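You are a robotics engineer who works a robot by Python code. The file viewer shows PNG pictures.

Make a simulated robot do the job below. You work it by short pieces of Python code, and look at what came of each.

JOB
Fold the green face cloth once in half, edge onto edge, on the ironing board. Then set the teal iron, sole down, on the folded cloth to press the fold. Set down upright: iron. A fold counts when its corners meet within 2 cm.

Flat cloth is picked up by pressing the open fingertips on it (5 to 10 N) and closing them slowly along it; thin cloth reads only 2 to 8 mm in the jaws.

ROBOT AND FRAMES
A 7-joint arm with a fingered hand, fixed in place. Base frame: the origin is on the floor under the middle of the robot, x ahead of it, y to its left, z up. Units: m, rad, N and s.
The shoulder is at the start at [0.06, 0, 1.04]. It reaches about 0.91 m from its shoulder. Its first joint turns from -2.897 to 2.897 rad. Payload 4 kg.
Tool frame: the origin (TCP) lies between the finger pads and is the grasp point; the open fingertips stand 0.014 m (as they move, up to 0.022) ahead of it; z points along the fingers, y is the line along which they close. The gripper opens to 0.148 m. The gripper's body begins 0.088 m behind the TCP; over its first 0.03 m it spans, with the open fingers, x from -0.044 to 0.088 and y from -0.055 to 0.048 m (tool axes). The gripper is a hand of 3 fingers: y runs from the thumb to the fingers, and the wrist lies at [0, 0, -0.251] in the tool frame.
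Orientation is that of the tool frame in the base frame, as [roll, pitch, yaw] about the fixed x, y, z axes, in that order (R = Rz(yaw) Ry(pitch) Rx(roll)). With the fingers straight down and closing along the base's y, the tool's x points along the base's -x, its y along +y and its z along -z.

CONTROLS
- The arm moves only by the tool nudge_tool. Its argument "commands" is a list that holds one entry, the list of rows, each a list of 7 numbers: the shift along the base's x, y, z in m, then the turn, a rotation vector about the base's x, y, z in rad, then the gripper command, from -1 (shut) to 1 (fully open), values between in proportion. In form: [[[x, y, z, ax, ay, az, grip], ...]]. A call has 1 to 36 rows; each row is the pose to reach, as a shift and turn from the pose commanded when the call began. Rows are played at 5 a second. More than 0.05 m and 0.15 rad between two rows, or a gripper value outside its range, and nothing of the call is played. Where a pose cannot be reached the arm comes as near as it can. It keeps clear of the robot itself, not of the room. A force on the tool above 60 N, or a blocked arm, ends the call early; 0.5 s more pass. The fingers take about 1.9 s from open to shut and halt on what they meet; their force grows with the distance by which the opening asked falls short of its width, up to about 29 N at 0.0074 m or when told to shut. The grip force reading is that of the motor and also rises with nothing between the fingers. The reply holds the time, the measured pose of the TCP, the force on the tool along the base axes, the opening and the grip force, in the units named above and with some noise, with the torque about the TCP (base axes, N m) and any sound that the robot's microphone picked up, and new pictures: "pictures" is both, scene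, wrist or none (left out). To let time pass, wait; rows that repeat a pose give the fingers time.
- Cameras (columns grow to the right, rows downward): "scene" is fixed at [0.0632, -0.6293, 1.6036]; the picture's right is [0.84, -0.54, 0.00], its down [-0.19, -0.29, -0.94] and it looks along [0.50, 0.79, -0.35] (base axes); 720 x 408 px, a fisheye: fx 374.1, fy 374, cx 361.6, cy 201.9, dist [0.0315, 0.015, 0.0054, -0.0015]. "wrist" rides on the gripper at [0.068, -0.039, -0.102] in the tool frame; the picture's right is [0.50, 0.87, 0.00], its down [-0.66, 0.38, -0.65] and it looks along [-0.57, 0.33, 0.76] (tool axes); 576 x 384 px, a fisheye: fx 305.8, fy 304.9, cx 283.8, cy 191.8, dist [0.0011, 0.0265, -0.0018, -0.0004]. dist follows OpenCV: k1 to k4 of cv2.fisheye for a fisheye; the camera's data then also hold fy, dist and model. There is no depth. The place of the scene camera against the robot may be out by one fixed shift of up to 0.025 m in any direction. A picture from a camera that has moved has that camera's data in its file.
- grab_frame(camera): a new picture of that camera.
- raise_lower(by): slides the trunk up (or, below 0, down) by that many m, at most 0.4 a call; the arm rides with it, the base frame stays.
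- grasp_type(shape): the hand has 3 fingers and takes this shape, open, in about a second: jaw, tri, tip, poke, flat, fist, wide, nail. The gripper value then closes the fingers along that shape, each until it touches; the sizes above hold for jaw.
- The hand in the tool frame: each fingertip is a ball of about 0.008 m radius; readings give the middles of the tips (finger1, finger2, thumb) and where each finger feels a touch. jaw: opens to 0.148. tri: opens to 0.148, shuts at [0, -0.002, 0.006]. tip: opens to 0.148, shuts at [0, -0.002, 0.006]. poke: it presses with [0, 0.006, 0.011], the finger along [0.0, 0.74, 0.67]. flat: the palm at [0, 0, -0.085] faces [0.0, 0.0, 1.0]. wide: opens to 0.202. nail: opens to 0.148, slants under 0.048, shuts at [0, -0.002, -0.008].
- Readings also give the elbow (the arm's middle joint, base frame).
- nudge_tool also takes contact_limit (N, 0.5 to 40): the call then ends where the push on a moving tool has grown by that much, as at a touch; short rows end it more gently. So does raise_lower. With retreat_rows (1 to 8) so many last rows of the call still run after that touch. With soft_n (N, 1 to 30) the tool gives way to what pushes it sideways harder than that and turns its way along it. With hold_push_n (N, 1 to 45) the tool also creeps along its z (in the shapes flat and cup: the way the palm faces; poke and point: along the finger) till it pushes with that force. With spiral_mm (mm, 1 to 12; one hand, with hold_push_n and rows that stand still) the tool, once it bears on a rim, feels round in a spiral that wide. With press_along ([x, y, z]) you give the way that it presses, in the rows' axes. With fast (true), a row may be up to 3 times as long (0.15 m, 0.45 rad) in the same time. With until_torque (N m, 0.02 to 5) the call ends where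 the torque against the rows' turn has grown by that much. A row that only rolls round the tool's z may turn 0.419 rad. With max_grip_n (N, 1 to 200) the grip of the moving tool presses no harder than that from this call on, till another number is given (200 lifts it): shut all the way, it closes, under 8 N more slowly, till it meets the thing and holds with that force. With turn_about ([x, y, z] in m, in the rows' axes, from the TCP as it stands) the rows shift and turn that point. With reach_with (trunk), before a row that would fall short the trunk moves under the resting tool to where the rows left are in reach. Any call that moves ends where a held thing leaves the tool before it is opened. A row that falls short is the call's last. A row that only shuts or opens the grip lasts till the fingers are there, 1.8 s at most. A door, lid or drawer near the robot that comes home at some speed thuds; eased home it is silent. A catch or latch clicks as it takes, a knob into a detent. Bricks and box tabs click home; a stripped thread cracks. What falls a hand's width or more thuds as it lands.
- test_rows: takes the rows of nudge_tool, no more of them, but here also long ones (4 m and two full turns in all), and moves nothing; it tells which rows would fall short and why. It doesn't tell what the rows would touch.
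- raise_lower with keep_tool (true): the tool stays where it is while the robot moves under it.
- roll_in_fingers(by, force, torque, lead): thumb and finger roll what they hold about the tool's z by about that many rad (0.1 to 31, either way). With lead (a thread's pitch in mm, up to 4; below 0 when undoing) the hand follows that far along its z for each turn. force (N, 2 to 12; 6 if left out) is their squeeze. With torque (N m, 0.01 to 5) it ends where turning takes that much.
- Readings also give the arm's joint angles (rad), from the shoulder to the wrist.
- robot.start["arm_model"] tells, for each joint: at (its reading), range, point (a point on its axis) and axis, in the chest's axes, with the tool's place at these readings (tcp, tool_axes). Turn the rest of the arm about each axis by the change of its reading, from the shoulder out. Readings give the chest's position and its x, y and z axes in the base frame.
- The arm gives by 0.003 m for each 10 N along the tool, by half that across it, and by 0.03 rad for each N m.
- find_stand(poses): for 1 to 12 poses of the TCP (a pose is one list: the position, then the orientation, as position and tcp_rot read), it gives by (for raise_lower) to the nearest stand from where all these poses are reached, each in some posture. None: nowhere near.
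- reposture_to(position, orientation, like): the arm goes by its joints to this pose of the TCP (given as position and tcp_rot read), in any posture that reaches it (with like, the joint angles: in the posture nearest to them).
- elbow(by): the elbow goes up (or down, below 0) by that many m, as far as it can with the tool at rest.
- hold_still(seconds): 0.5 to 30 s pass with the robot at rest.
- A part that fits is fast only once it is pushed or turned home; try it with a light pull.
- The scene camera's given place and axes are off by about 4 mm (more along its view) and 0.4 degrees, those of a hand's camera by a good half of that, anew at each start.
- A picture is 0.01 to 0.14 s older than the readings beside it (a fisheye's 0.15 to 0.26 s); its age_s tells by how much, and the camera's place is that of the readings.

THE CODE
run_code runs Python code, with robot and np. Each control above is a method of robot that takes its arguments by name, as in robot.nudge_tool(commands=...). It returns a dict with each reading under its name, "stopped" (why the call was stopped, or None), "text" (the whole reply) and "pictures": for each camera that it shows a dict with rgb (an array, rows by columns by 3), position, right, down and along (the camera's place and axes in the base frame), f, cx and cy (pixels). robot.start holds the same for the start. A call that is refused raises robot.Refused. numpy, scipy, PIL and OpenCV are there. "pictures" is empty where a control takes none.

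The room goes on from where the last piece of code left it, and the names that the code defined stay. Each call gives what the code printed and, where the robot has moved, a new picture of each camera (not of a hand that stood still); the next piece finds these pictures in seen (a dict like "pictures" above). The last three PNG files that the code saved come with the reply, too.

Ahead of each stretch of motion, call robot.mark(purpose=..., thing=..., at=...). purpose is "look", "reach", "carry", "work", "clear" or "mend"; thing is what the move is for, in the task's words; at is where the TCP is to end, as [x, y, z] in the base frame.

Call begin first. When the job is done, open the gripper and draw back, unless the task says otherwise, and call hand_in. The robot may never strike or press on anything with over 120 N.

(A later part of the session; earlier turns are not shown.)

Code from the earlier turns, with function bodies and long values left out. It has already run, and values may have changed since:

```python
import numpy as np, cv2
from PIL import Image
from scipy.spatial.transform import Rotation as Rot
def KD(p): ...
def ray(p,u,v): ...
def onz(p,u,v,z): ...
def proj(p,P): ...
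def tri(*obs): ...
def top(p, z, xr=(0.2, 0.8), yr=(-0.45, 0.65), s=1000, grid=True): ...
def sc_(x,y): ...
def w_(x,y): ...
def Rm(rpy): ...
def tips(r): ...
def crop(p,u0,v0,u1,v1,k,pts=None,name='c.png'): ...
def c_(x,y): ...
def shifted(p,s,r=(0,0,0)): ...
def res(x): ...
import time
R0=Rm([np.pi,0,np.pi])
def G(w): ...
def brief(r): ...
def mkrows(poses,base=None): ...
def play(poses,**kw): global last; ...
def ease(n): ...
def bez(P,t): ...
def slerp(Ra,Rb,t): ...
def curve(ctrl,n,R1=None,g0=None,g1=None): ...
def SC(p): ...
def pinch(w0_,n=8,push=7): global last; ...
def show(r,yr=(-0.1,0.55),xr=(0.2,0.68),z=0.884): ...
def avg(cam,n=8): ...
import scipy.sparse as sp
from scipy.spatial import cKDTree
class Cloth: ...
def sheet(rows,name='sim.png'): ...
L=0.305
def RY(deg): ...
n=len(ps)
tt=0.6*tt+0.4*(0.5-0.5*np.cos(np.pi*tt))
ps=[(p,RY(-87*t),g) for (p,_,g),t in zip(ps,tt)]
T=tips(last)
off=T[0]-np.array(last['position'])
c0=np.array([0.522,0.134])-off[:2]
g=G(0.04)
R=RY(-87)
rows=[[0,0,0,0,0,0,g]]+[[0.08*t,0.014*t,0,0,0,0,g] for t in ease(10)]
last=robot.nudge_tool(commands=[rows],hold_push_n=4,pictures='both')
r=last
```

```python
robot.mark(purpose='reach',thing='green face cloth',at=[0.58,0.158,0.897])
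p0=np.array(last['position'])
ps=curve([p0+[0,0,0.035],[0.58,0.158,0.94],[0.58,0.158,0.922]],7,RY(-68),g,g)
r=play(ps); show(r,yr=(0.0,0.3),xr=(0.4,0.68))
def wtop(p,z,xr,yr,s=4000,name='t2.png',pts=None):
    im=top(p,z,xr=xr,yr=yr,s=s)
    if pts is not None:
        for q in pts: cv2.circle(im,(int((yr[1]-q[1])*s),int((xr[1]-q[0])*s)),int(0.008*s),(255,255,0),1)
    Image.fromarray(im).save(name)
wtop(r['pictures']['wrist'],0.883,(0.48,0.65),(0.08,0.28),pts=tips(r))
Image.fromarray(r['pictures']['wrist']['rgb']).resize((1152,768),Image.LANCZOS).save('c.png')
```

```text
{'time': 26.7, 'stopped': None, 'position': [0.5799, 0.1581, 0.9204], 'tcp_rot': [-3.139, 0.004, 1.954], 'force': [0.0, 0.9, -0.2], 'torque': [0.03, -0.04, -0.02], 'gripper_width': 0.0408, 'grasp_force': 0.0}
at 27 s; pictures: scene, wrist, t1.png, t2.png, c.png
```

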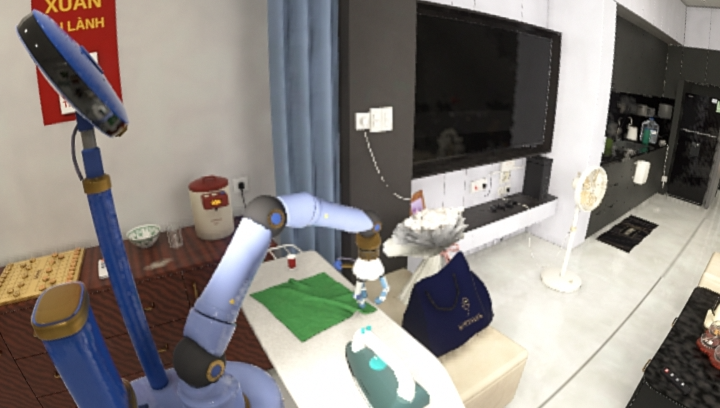

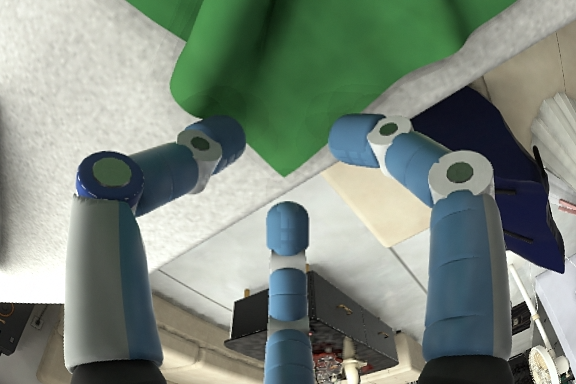

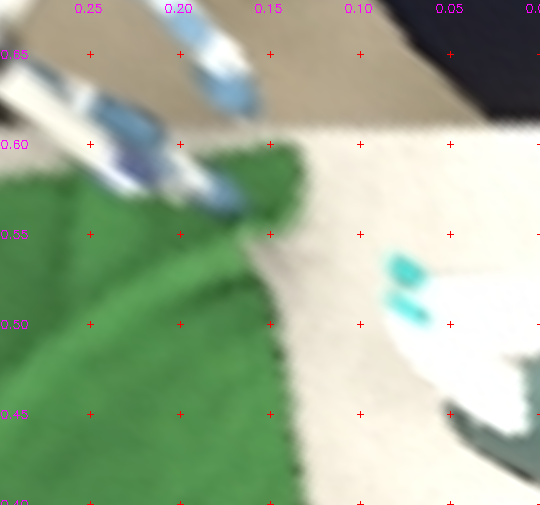

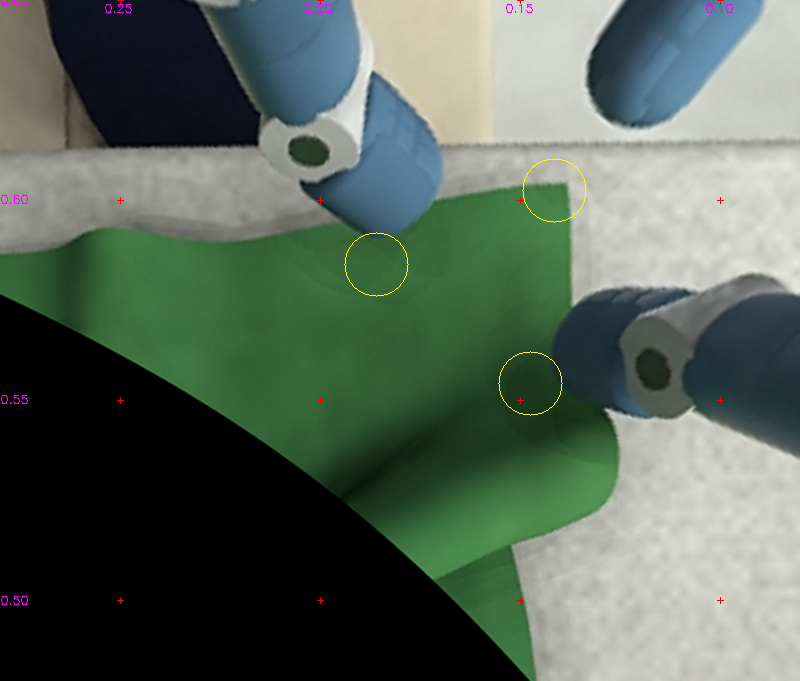

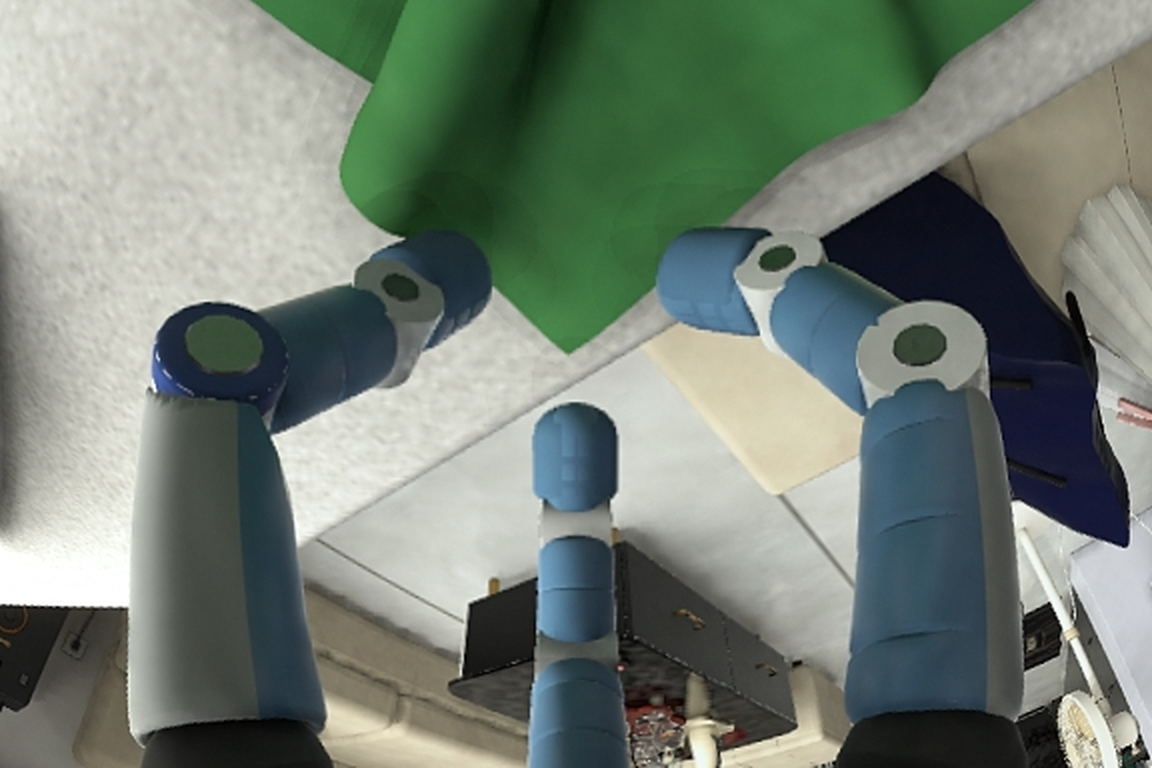

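```python
R=RY(-68)
r=play([([0.577,0.1605,z],R,g) for z in (0.912,0.905,0.900,0.896,0.893)],contact_limit=3,pictures='none')
r=pinch(0.04,n=7)
Image.fromarray(r['pictures']['wrist']['rgb']).resize((1152,768),Image.LANCZOS).save('c.png')
Image.fromarray(top(SC(r['pictures']['scene']),0.883,yr=(0,0.5),xr=(0.2,0.68),s=1800)).save('t1.png')
```

```text
{'time': 28.6, 'stopped': "stopped in row 5: the force on the tool changed by as much as was asked; the commanded pose now lies on the row's line, as far along as the tool got", 'position': [0.577, 0.1606, 0.8967], 'tcp_rot': [3.137, 0.0, 1.955], 'force': [-1.0, -0.5, 1.6], 'torque': [0.03, -0.01, 0.01], 'gripper_width': 0.0404, 'grasp_force': 0.0}
time: 31.8
position: [0.5755, 0.1605, 0.8931]
tcp_rot: [3.137, 0.0, 1.955]
force: [-1.5, -0.3, 8.2]
mean force: [-0.23, -0.05, 5.68]
torque: [0.0, 0.06, 0.02]
gripper_width: 0.0191
grasp_force: 28.9
shape: jaw
fingertips: [[0.0084, 0.0049, 0.0016], [-0.0086, 0.0048, 0.0014], [0.0003, -0.0115, 0.003]]
joint angles: [-0.499, 0.71, -0.312, 1.412, 0.234, 1.051, -0.241]
elbow: [0.2777, 0.1062, 1.2716]
joints allow a turn about the tool's z of: [3.665, -3.491]
trunk travel left (down, up): [-0.475, 0.115]
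chest position: [0.0002, 0.0006, 1.0399]
chest axes: [[1.0, 0.0, 0.0004], [0.0, 1.0, 0.0], [-0.0004, 0.0, 1.0]]
at 32 s; pictures: scene, wrist, c.png, t1.png
```

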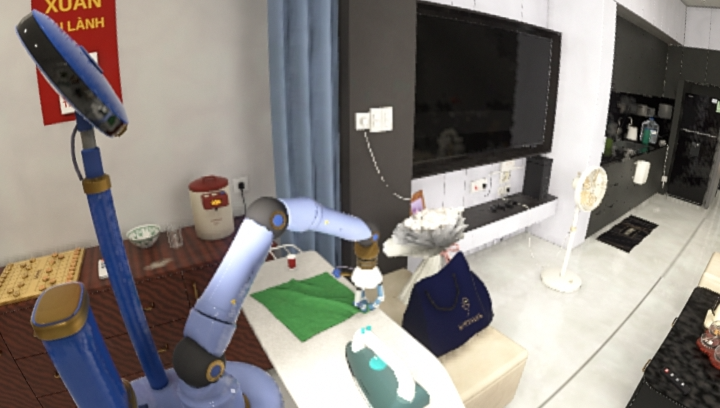

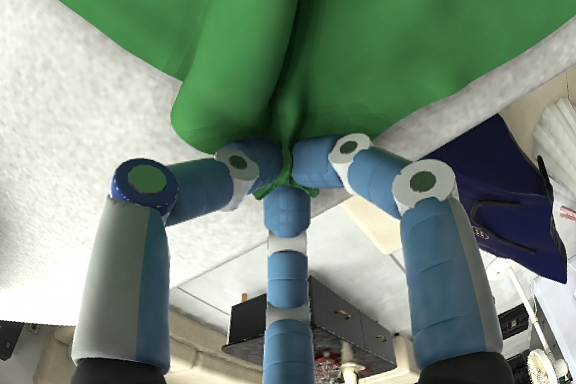

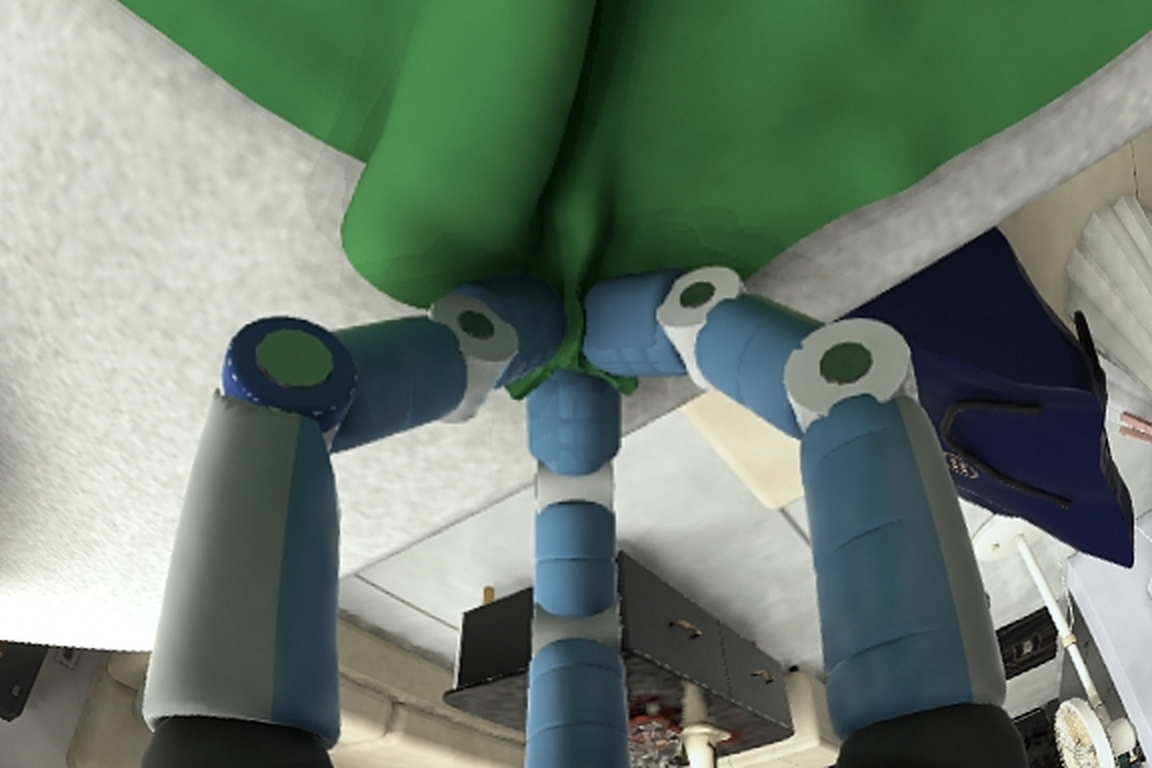

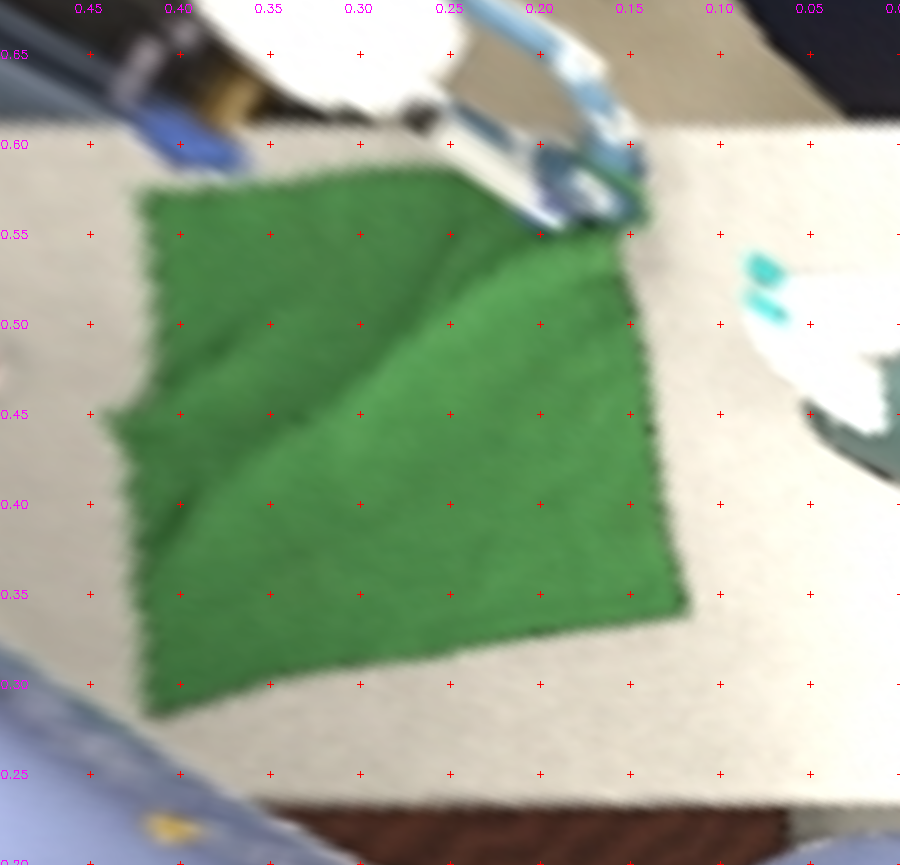

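```python
def Rz(a): return Rot.from_euler('z',a,degrees=True).as_matrix()
class C2(Cloth):
    def pinch(s,ci,cj):
        n=s.n;di=-1 if ci else 1;dj=-1 if cj else 1
        id_=lambda a,b:(ci+di*a)*n+cj+dj*b
        s.hold=np.array([id_(0,0),id_(3,1),id_(1,3),id_(1,1)]);X0=s.X[s.hold].copy();c=X0[:3].mean(0)
        X1=X0.copy();X1[:3]=c+(X0[:3]-c)*0.42;X1[3]=c+[0,0,0.016]
        s.traj(lambda t:X0+(X1-X0)*t,0.3);s.p=c;s.off=X1-c;s.yaw=0
    def traj(s,f,T):
        s.off=0;s.run(f,T)
    def mv(s,ctrl,T,dyaw=0,ypow=(0,1)):
        P=[s.p.copy()]+list(ctrl);ts=0.5-0.5*np.cos(np.pi*np.linspace(0,1,101));off=s.off
        B=np.array([bez(P,t)+off@Rz(dyaw*np.clip((t-ypow[0])/(ypow[1]-ypow[0]),0,1)).T for t in ts])
        def path(t):
            x=t*100;i=min(int(x),99);return B[i]+(B[i+1]-B[i])*(x-i)
        s.traj(path,T);s.p=np.array(P[-1],float);s.off=off@Rz(dyaw).T
def trial(H,dy,muc,lb=0.016,inset=0.03,zr=0.02):
    c=C2(n=21,lb=lb,muc=muc);c.pinch(20,0);ims=[]
    c.mv([c.p+[0,0,0.02]],0.3)
    c.mv([[L-0.04,0.025,H*1.2],[0.08,0.025,H*1.2],[inset,0.025,zr]],2.2,dy);ims.append(c.img());c.free(0.6);ims.append(c.img());a=c.cor().copy()
    d=c.cor()[3]-c.X[19*21+19];ang=np.degrees(np.arctan2(d[1],d[0]))
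    c.pinch(20,20);p=c.p.copy();b=c.cor();u=(b[1]-b[0])/np.linalg.norm(b[1]-b[0]);v=np.array([u[1],-u[0],0]);q=b[1]-0.025*u+inset*v+[0,0,zr]
    c.mv([p+[0,0,H*1.2],q+[0,0,H*1.2-zr],q],2,(np.degrees(np.arctan2(v[1],v[0]))-45-ang) if dy else 0);ims.append(c.img());c.free(0.6);ims.append(c.img());b=c.cor()
    print(H,dy,muc,'ang',round(ang),'first',(a[2]-a[0])[:2].round(3),'final',(b[2]-b[0])[:2].round(3),(b[3]-b[1])[:2].round(3))
    return ims
t0=time.time()
sheet([trial(0.04,90,0.9),trial(0.07,90,0.9),trial(0.07,0,0.9)]);print(time.time()-t0)
```

```text
0.04 90 0.9 ang 91 first [-0.017  0.016] final [-0.004  0.038] [ 0.005 -0.028]
0.07 90 0.9 ang 101 first [0.016 0.072] final [-0.044  0.045] [ 0.088 -0.009]
0.07 0 0.9 ang 95 first [-0.008  0.047] final [-0.042  0.073] [ 0.013 -0.006]
38.69851803779602
at 32 s; pictures: sim.png
```

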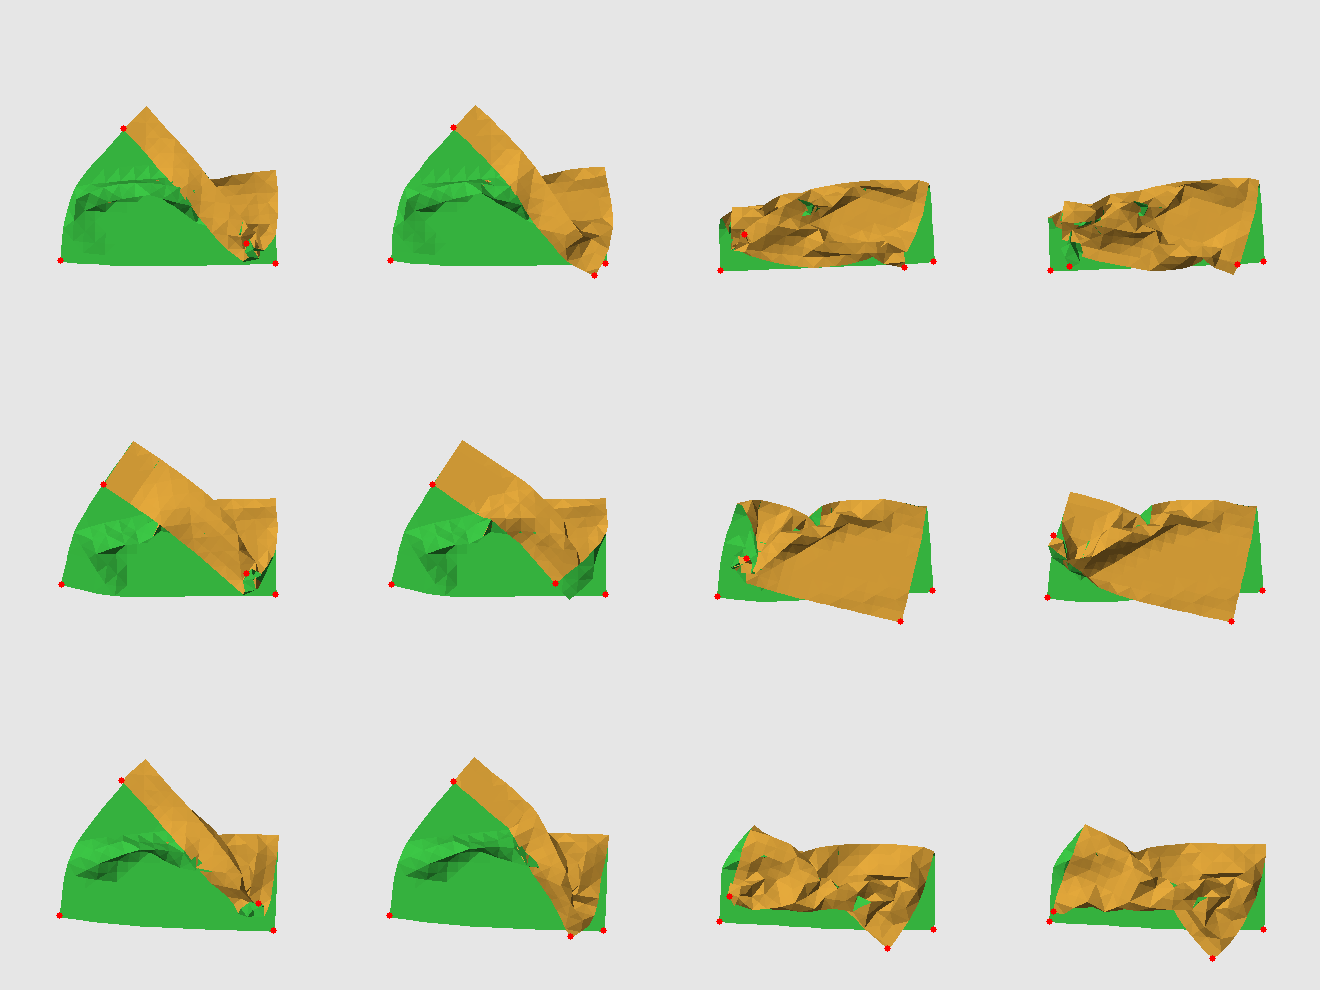

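```python
class C3(C2):
    def find(s):
        if not hasattr(s,'CU'):
            s.CU=s.U[s.F].mean(1);cs=np.array([[s.L,0],[s.L,s.L]]);s.zn=np.full(len(s.U),-1);s.zt=np.full(len(s.F),-2)
            for k,q in enumerate(cs): s.zn[np.linalg.norm(s.U-q,axis=1)<0.085]=k;s.zt[np.linalg.norm(s.CU-q,axis=1)<0.085]=k
            s.th=0.004
        C=s.X[s.F].mean(1)
        M=cKDTree(s.X).sparse_distance_matrix(cKDTree(C),s.h*0.9,output_type='ndarray')
        i,j=M['i'],M['j'];ok=(np.linalg.norm(s.U[i]-s.CU[j],axis=1)>2.1*s.h)&(s.zn[i]!=s.zt[j]);i,j=i[ok],j[ok]
        if len(i)==0: s.pairs=None;return
        f=s.F[j];a,b,c=s.X[f[:,0]],s.X[f[:,1]],s.X[f[:,2]];e1=b-a;e2=c-a;nn=np.cross(e1,e2);A2=(nn*nn).sum(1);p=s.X[i]-a
        u=(np.cross(p,e2)*nn).sum(1)/A2;v=(np.cross(e1,p)*nn).sum(1)/A2;nn/=np.sqrt(A2)[:,None];d=(p*nn).sum(1)
        ok=(u>-.02)&(v>-.02)&(u+v<1.02)&(abs(d)<2*s.th)
        if not ok.any(): s.pairs=None;return
        i,f,u,v,nn,d=i[ok],f[ok],u[ok],v[ok],nn[ok],d[ok];m=len(i);r=np.arange(m)
        W=sp.csr_matrix((np.r_[np.ones(m),-(1-u-v),-u,-v],(np.r_[r,r,r,r],np.r_[i,f[:,0],f[:,1],f[:,2]])),shape=(m,len(s.X)))
        s.pairs=(W,W.T.tocsr(),nn*np.sign(d)[:,None])
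import copy
def first(H,dy,muc,lb=0.016,inset=0.03,zr=0.02,side=0.0,ypow=(0,1),T=2.4):
    c=C3(n=21,lb=lb,muc=muc);c.pinch(20,0);ims=[]
    c.mv([c.p+[0,0,0.02]],0.3)
    c.mv([[L-0.05,0.025+side,H],[0.2,0.025+side,H],[0.16,0.025+side,H]],T/2,dy/2);ims.append(c.img())
    c.mv([[0.12,0.025+side,H],[0.06,0.025+side,H],[inset,0.025,zr]],T/2,dy/2);ims.append(c.img());c.free(0.6);ims.append(c.img());a=c.cor()
    print(H,dy,muc,lb,side,'first',(a[2]-a[0])[:2].round(3),'NR',a[0,:2].round(3),'NL',a[1,:2].round(3),'FL',a[3].round(3))
    return c,ims
def second(c,H,dyaw=None,inset=0.03,zr=0.02,via=None):
    c=copy.deepcopy(c);ims=[]
    d=c.cor()[3]-c.X[19*21+19];ang=np.degrees(np.arctan2(d[1],d[0]))
    c.pinch(20,20);p=c.p.copy();b=c.cor();u=(b[1]-b[0])/np.linalg.norm(b[1]-b[0]);v=np.array([u[1],-u[0],0]);q=b[1]-0.02*u+inset*v+[0,0,zr]
    if dyaw is None: dyaw=np.degrees(np.arctan2(v[1],v[0]))-45-ang
    c.mv([p+[0,0,H*1.2]+(0 if via is None else np.array(via)),q+[0,0,H*1.2-zr]+0.03*v,q],2,dyaw);ims.append(c.img());c.free(0.6);ims.append(c.img());b=c.cor()
    print('   ang',round(ang),'dyaw',round(dyaw),'final',(b[2]-b[0])[:2].round(3),(b[3]-b[1])[:2].round(3))
    return ims
t0=time.time();rows=[];CS=[]
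for a in [(0.035,90,0.6),(0.035,0,0.6),(0.035,45,0.6),(0.08,45,0.6)]:
    c,ims=first(*a);CS.append(c);rows.append(ims+second(c,0.04))
sheet(rows);print(time.time()-t0)
```

```text
0.035 90 0.6 0.016 0.0 first [0.021 0.055] NR [-0.006 -0.004] NL [0.024 0.301] FL [0.197 0.228 0.004]
   ang 12 dyaw -63 final [-0.014  0.109] [ 0.062 -0.002]
0.035 0 0.6 0.016 0.0 first [ 0.025 -0.   ] NR [ 0.008 -0.008] NL [0.012 0.299] FL [0.208 0.223 0.004]
   ang 96 dyaw -141 final [-0.049  0.101] [ 0.001 -0.007]
0.035 45 0.6 0.016 0.0 first [0.047 0.074] NR [-0.006 -0.003] NL [0.026 0.302] FL [0.213 0.197 0.004]
   ang 91 dyaw -141 final [0.011 0.102] [ 0.033 -0.052]
0.08 45 0.6 0.016 0.0 first [0.035 0.075] NR [ 0.006 -0.007] NL [0.023 0.299] FL [0.212 0.203 0.   ]
   ang 95 dyaw -143 final [-0.002  0.146] [ 0.055 -0.047]
44.32739520072937
at 32 s; pictures: sim.png
```

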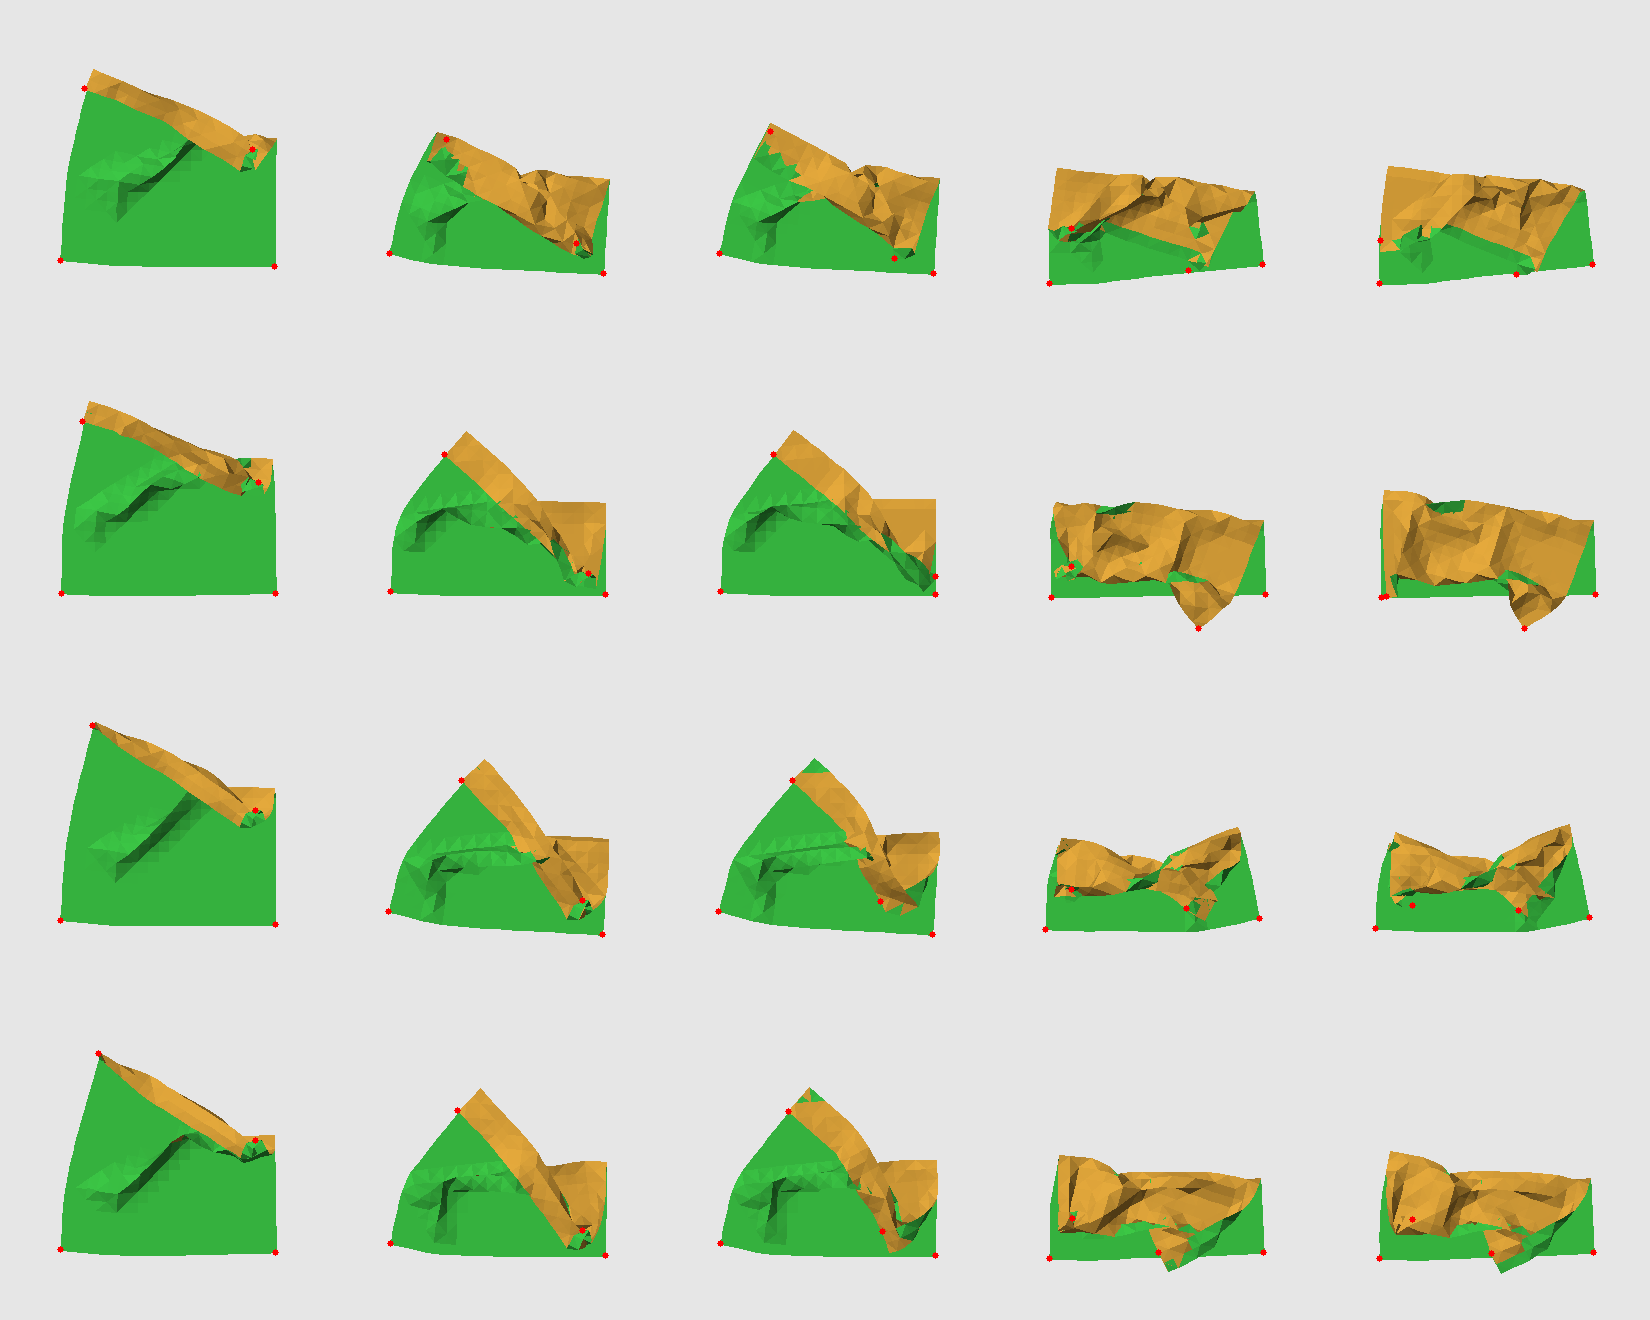

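```python
def closest_bary(p,a,b,c):
    e1=b-a;e2=c-a;q=p-a;d11=(e1*e1).sum(1);d12=(e1*e2).sum(1);d22=(e2*e2).sum(1);q1=(q*e1).sum(1);q2=(q*e2).sum(1);det=d11*d22-d12**2+1e-20
    u=(d22*q1-d12*q2)/det;v=(d11*q2-d12*q1)/det;ins=(u>=0)&(v>=0)&(u+v<=1)
    t1=np.clip(q1/d11,0,1);t2=np.clip(q2/d22,0,1);e3=c-b;t3=np.clip(((p-b)*e3).sum(1)/(e3*e3).sum(1),0,1)
    U=np.stack([t1,0*t1,1-t3]);V=np.stack([0*t1,t2,t3]);D=((q[None]-U[...,None]*e1-V[...,None]*e2)**2).sum(2);k=D.argmin(0);r=np.arange(len(p))
    return np.where(ins,u,U[k,r]),np.where(ins,v,V[k,r])
class C4(C2):
    def __init__(s,**k):
        super().__init__(**k);s.th=0.006;s.dt=4e-4;s.k=s.k*0.6;s.CU=s.U[s.F].mean(1);cs=np.array([[s.L,0],[s.L,s.L]]);s.zn=np.full(len(s.U),-1);s.zt=np.full(len(s.F),-2)
        for j,q in enumerate(cs): s.zn[np.linalg.norm(s.U-q,axis=1)<0.058]=j;s.zt[np.linalg.norm(s.CU-q,axis=1)<0.058]=j
    def find(s):
        M=cKDTree(s.X).sparse_distance_matrix(cKDTree(s.X[s.F].mean(1)),s.h*0.9,output_type='ndarray')
        i,j=M['i'],M['j'];ok=(np.linalg.norm(s.U[i]-s.CU[j],axis=1)>1.5*s.h)&(s.zn[i]!=s.zt[j]);i,j=i[ok],j[ok];s.pairs=None
        if len(i)==0: return
        f=s.F[j];a,b,c=s.X[f[:,0]],s.X[f[:,1]],s.X[f[:,2]];u,v=closest_bary(s.X[i],a,b,c)
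        dv=s.X[i]-a-u[:,None]*(b-a)-v[:,None]*(c-a);d=np.linalg.norm(dv,axis=1)+1e-12
        o=np.lexsort((d,i));o=o[d[o]<1.4*s.th]
        if len(o)==0: return
        nn=dv/d[:,None];fi=np.r_[True,i[o][1:]!=i[o][:-1]];lead=o[np.maximum.accumulate(np.where(fi,np.arange(len(o)),0))]
        opp=o[(nn[o]*nn[lead]).sum(1)<0.2];o=o[fi]
        if len(opp): o=np.r_[o,opp[np.r_[True,i[opp][1:]!=i[opp][:-1]]]]
        i,f,u,v,nn=i[o],f[o],u[o],v[o],nn[o];m=len(i)
        W=sp.csr_matrix((np.c_[np.ones(m),-(1-u-v),-u,-v].ravel(),np.c_[i,f].ravel(),np.arange(m+1)*4),shape=(m,len(s.X)))
        s.pairs=(W,W.T.tocsr(),nn)
    def run(s,path,T):
        ns=int(T/s.dt);dt=s.dt
        for it in range(ns):
            if it%6==0:s.find()
            d=s.D@s.X;l=np.sqrt((d*d).sum(1));d/=l[:,None];dv=((s.D@s.V)*d).sum(1)
            a=-(s.DT@(d*(s.k*(l-s.l0)+100*dv)[:,None]))-s.Q@(s.X+0.004*s.V)-4*s.V;a[:,2]-=9.81
            if s.pairs is not None:
                W,WT,nn=s.pairs;g=s.th-((W@s.X)*nn).sum(1);rv=W@s.V;vn=(rv*nn).sum(1)
                fn=np.where(g>0,np.maximum(3e4*g+6e7*g*g-100*vn,0),0);vt=rv-vn[:,None]*nn;sv=np.sqrt((vt*vt).sum(1))+1e-9
                a+=WT@(nn*fn[:,None]-vt*np.minimum(s.muc*fn/sv,500)[:,None])
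            s.V+=a*dt
            jn=np.maximum(-(s.X[:,2]/dt+s.V[:,2]),0);s.V[:,2]+=jn
            sv=np.hypot(s.V[:,0],s.V[:,1])+1e-12;s.V[:,:2]*=np.maximum(1-s.mu*jn/sv,0)[:,None]
            if s.hold is not None and path is not None:
                s.p=path((it+1)/ns);s.V[s.hold]=(s.p+s.off-s.X[s.hold])/dt
            s.X+=s.V*dt
def first(H,dy,muc=0.6,lb=0.013,inset=0.03,zr=0.025,side=0.0,T=2.4,end=0.025):
    c=C4(n=21,lb=lb,muc=muc);c.pinch(20,0);ims=[]
    c.mv([c.p+[0,0,0.02]],0.3)
    c.mv([[L-0.05,0.025+side/3,H],[0.2,0.025+side,H],[0.16,0.025+side,H]],T/2,dy/2);ims.append(c.img())
    c.mv([[0.12,0.025+side,H],[0.06,0.025+side,H],[inset,end,zr]],T/2,dy/2);ims.append(c.img());c.free(0.6);ims.append(c.img());a=c.cor()
    print(H,dy,muc,lb,side,'first',(a[2]-a[0])[:2].round(3),'NR',a[0,:2].round(3),'NL',a[1,:2].round(3),'FL',a[3].round(3))
    return c,ims
t0=time.time();rows=[];CS=[]
for a in [(0.04,90),(0.04,0),(0.09,90),(0.14,45)]:
    c,ims=first(*a);CS.append(c);rows.append(ims+second(c,0.05,zr=0.025))
sheet(rows);print(time.time()-t0)
```

```text
0.04 90 0.6 0.013 0.0 first [0.032 0.009] NR [ 0.008 -0.004] NL [0.015 0.304] FL [0.251 0.141 0.   ]
   ang -13 dyaw -34 final [-0.029  0.032] [ 0.056 -0.036]
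0.04 0 0.6 0.013 0.0 first [0.029 0.015] NR [ 0.005 -0.004] NL [0.027 0.302] FL [0.236 0.181 0.   ]
   ang -6 dyaw -43 final [-0.024  0.03 ] [ 0.062 -0.005]
0.09 90 0.6 0.013 0.0 first [0.005 0.006] NR [ 0.007 -0.004] NL [0.023 0.302] FL [0.248 0.132 0.   ]
   ang -22 dyaw -26 final [0.001 0.025] [0.035 0.02 ]
0.14 45 0.6 0.013 0.0 first [0.014 0.01 ] NR [ 0.01  -0.005] NL [0.032 0.302] FL [0.255 0.122 0.   ]
   ang -28 dyaw -22 final [-0.047  0.038] [ 0.052 -0.01 ]
86.14511585235596
at 32 s; pictures: sim.png
```

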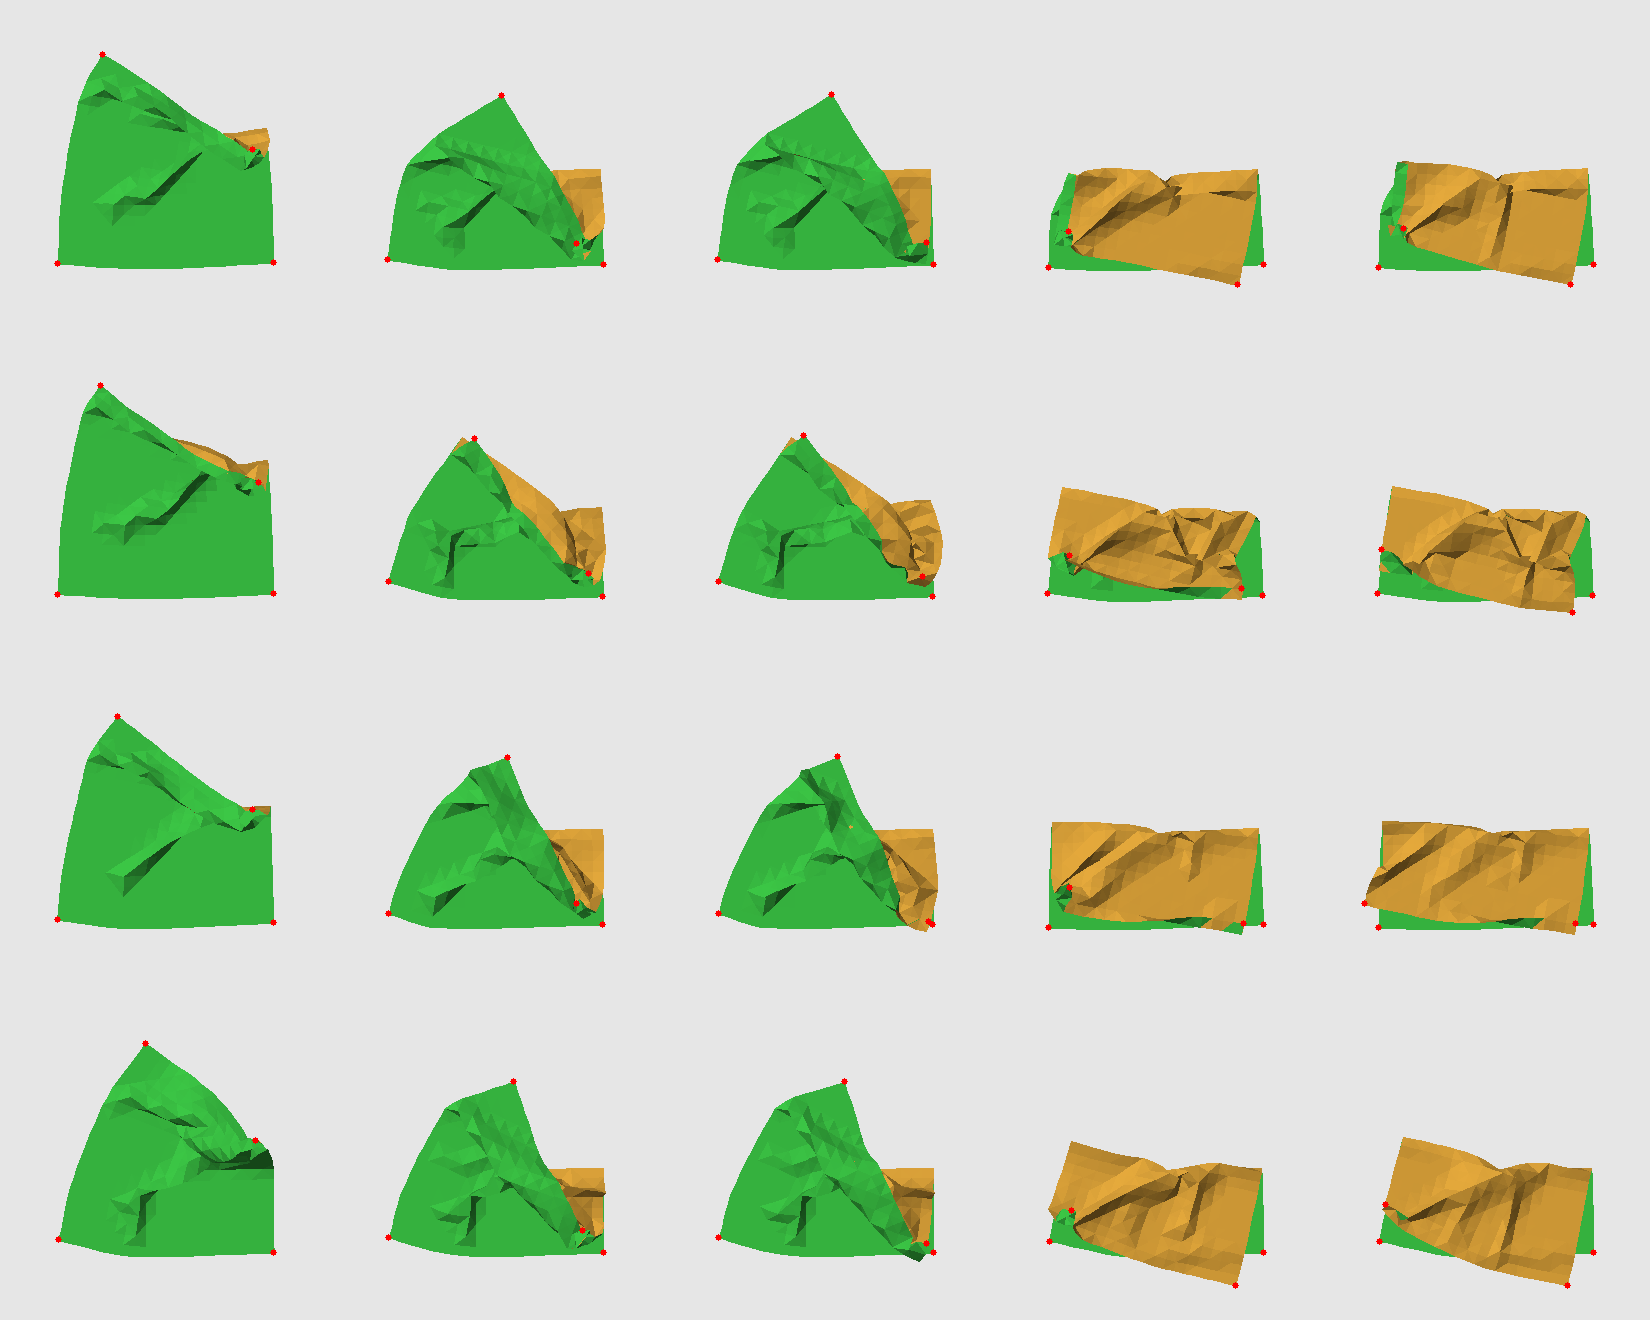

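```python
def spl(s,pts,T,dyaw=0):
    from scipy.interpolate import CubicSpline
    P=np.array([s.p.copy()]+list(pts),float);d=np.r_[0,np.cumsum(np.linalg.norm(np.diff(P,axis=0),axis=1))];cs=CubicSpline(d/d[-1],P,bc_type='natural');off=s.off
    ts=0.5-0.5*np.cos(np.pi*np.linspace(0,1,101));B=np.array([cs(t)+off@Rz(dyaw*t).T for t in ts])
    def path(t):
        x=t*100;i=min(int(x),99);return B[i]+(B[i+1]-B[i])*(x-i)
    s.traj(path,T);s.p=P[-1];s.off=off@Rz(dyaw).T
def circ(H,y1,y2,dy=90,lb=0.013):
    c=C4(n=21,lb=lb,muc=0.6);c.pinch(20,0);ims=[]
    spl(c,[[0.27,0.04,H*0.7],[0.2,y1,H],[0.085,y2,H]],1.6,dy*0.6);ims.append(c.img())
    spl(c,[[0.05,(y2+0.025)/2+0.01,H*0.8],[0.03,0.025,0.025]],1.2,dy*0.4);ims.append(c.img());c.free(0.6);ims.append(c.img());a=c.cor()
    print('first',(a[2]-a[0])[:2].round(3),'NR',a[0,:2].round(3),'NL',a[1,:2].round(3),'FL',a[3].round(3))
    return c,ims
def mid(H,lb=0.013):
    c=C4(n=21,lb=lb,muc=0.6);n=21;q=np.array([L,L/2]);c.zn[:]=-1;c.zt[:]=-2;c.zn[np.linalg.norm(c.U-q,axis=1)<0.055]=0;c.zt[np.linalg.norm(c.CU-q,axis=1)<0.055]=0
    c.hold=np.array([20*n+9,20*n+11,17*n+10,19*n+10]);X0=c.X[c.hold].copy();m=X0[:3].mean(0);X1=X0.copy();X1[:3]=m+(X0[:3]-m)*0.42;X1[3]=m+[0,0,0.014]
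    c.traj(lambda t:X0+(X1-X0)*t,0.3);c.p=m;c.off=X1-m;ims=[]
    spl(c,[[0.27,L/2,H*0.8],[0.22,L/2,H],[0.15,L/2,H]],1.2);ims.append(c.img())
    spl(c,[[0.08,L/2,H],[0.02,L/2,0.02]],1.2);ims.append(c.img());c.free(0.6);ims.append(c.img());print(c.cor().round(3).tolist());return c,ims
t0=time.time();rows=[];CS=[]
for a in [(0.045,0.07,0.14),(0.045,0.10,0.19)]:
    c,ims=circ(*a);CS.append(c);rows.append(ims+second(c,0.06,zr=0.025))
rows.append(mid(0.025)[1]);rows.append(mid(0.05)[1])
sheet(rows);print(time.time()-t0)
```

```text
first [0.05  0.074] NR [ 0.006 -0.003] NL [0.002 0.303] FL [-0.009  0.292  0.   ]
   ang 137 dyaw -182 final [0.014 0.113] [0.055 0.013]
first [-0.002 -0.008] NR [ 0.009 -0.004] NL [0.002 0.303] FL [0.    0.294 0.006]
   ang 136 dyaw -180 final [-0.063  0.056] [0.045 0.008]
[[0.007, -0.0, 0.0], [0.007, 0.305, 0.0], [0.12, 0.058, 0.018], [0.12, 0.247, 0.018]]
[[0.007, -0.0, 0.0], [0.007, 0.305, 0.0], [0.131, 0.081, 0.023], [0.131, 0.224, 0.023]]
55.83968687057495
at 32 s; pictures: sim.png
```

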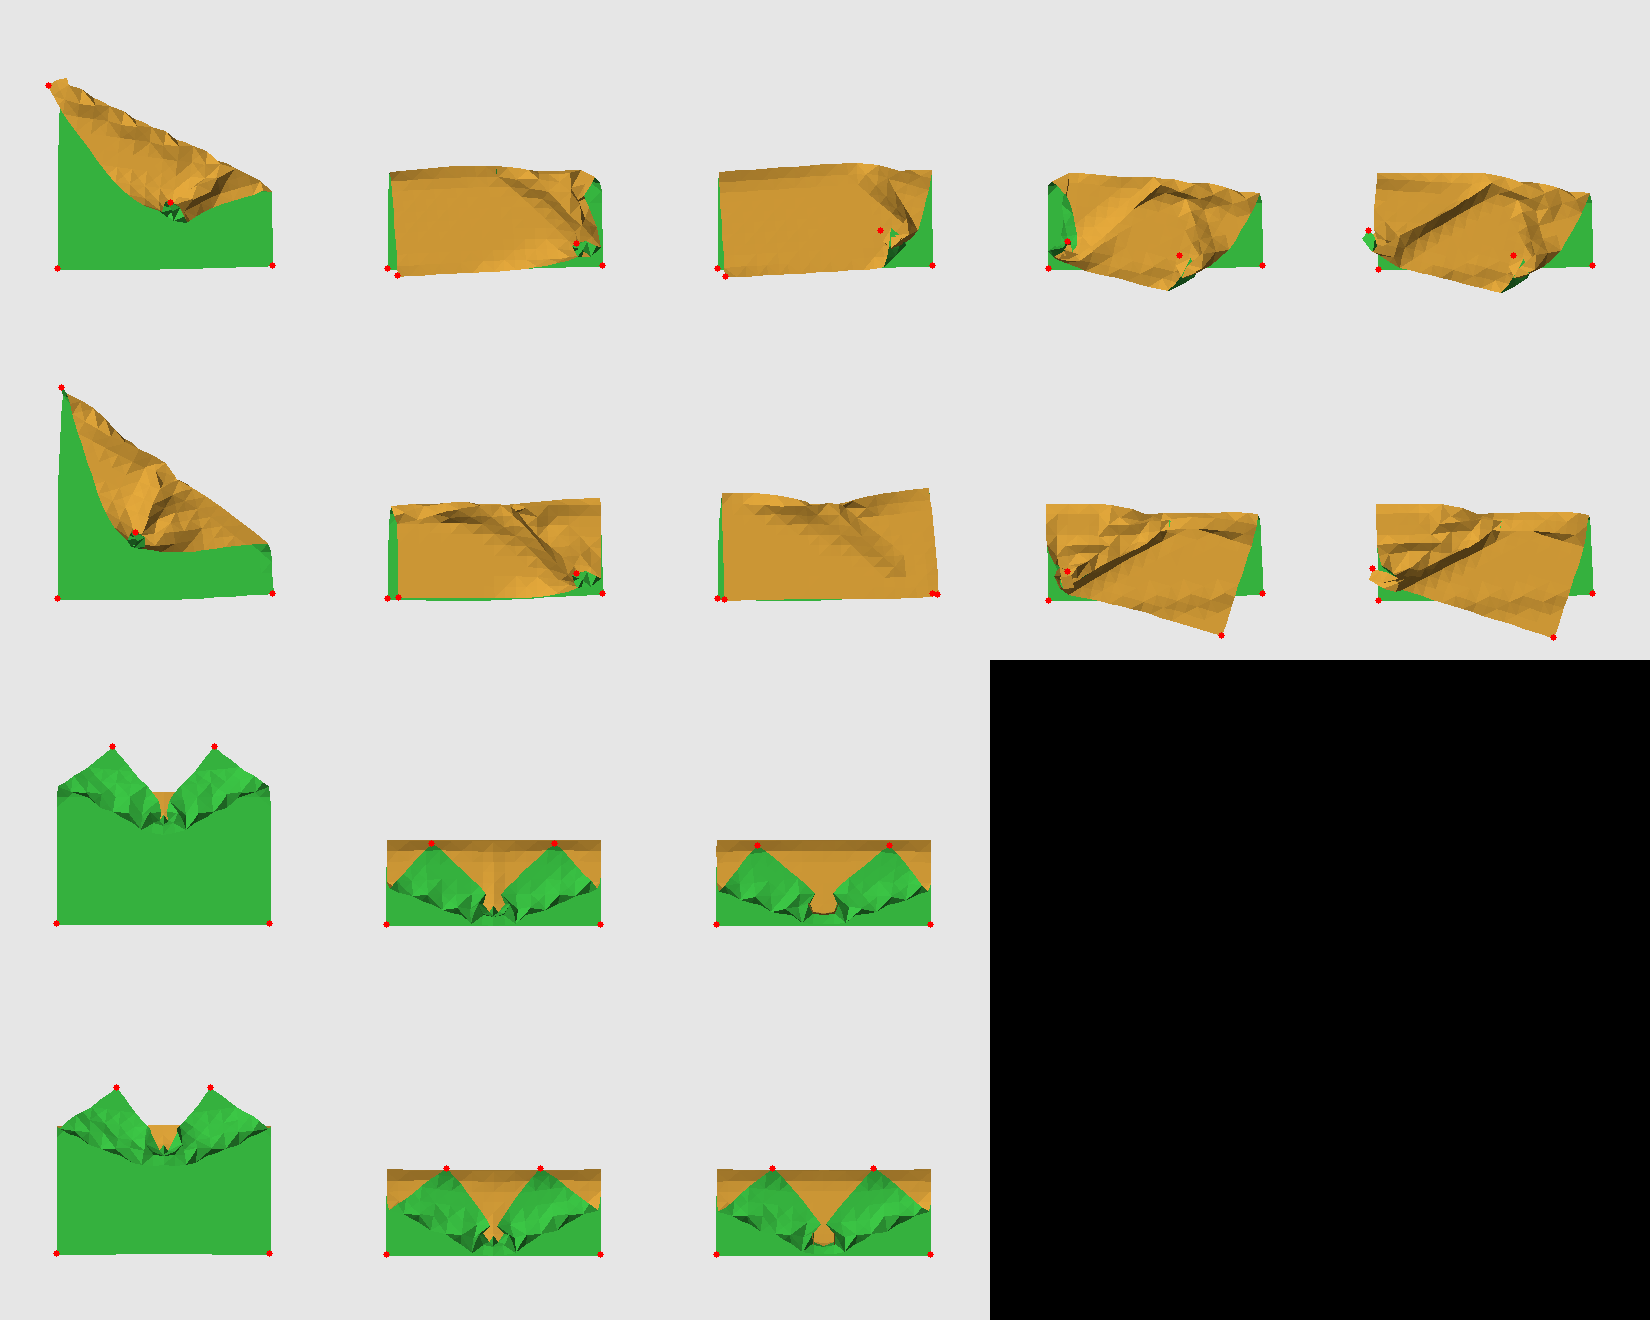

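```python
def circ2(pts1,pts2,dy1=54,dy2=36,T=(1.6,1.6),tag='',**k):
    kk=dict(n=21,lb=0.013,muc=0.6);kk.update(k)
    c=C4(**kk);c.pinch(20,0);ims=[]
    spl(c,pts1,T[0],dy1);ims.append(c.img())
    m=len(pts2)//2
    spl(c,pts2[:m],T[1]/2,dy2/2);ims.append(c.img())
    spl(c,pts2[m:],T[1]/2,dy2/2);ims.append(c.img());c.free(0.5);ims.append(c.img());a=c.cor()
    print(tag,k,'R',(a[2]-a[0])[:2].round(3),'L',(a[3]-a[1])[:2].round(3),'NR',a[0,:2].round(3),'NL',a[1,:2].round(3))
    return c,ims
H=0.04
A1=[[0.27,0.04,H*0.7],[0.2,0.09,H],[0.085,0.17,H]];A2=[[0.065,0.14,H],[0.05,0.10,H*0.9],[0.04,0.06,H*0.8],[0.03,0.025,0.025]]
t0=time.time()
sheet([circ2(A1,A2,**k)[1] for k in [dict(),dict(muc=1.0),dict(lb=0.009),dict(shear=0.01),dict(lb=0.018,muc=0.9)]]);print(time.time()-t0)
```

```text
{} R [0.034 0.036] L [-0.009 -0.01 ] NR [ 0.006 -0.003] NL [0.002 0.303]
 {'muc': 1.0} R [-0.     0.043] L [ 0.018 -0.002] NR [ 0.002 -0.008] NL [0.001 0.299]
 {'lb': 0.009} R [0.046 0.051] L [-0.009 -0.01 ] NR [ 0.005 -0.003] NL [0.002 0.303]
 {'shear': 0.01} R [0.025 0.036] L [ 0.09  -0.022] NR [0.009 0.001] NL [0.    0.305]
 {'lb': 0.018, 'muc': 0.9} R [ 0.004 -0.007] L [-0.002 -0.008] NR [ 0.001 -0.003] NL [0.001 0.303]
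48.72048830986023
at 32 s; pictures: sim.png
```

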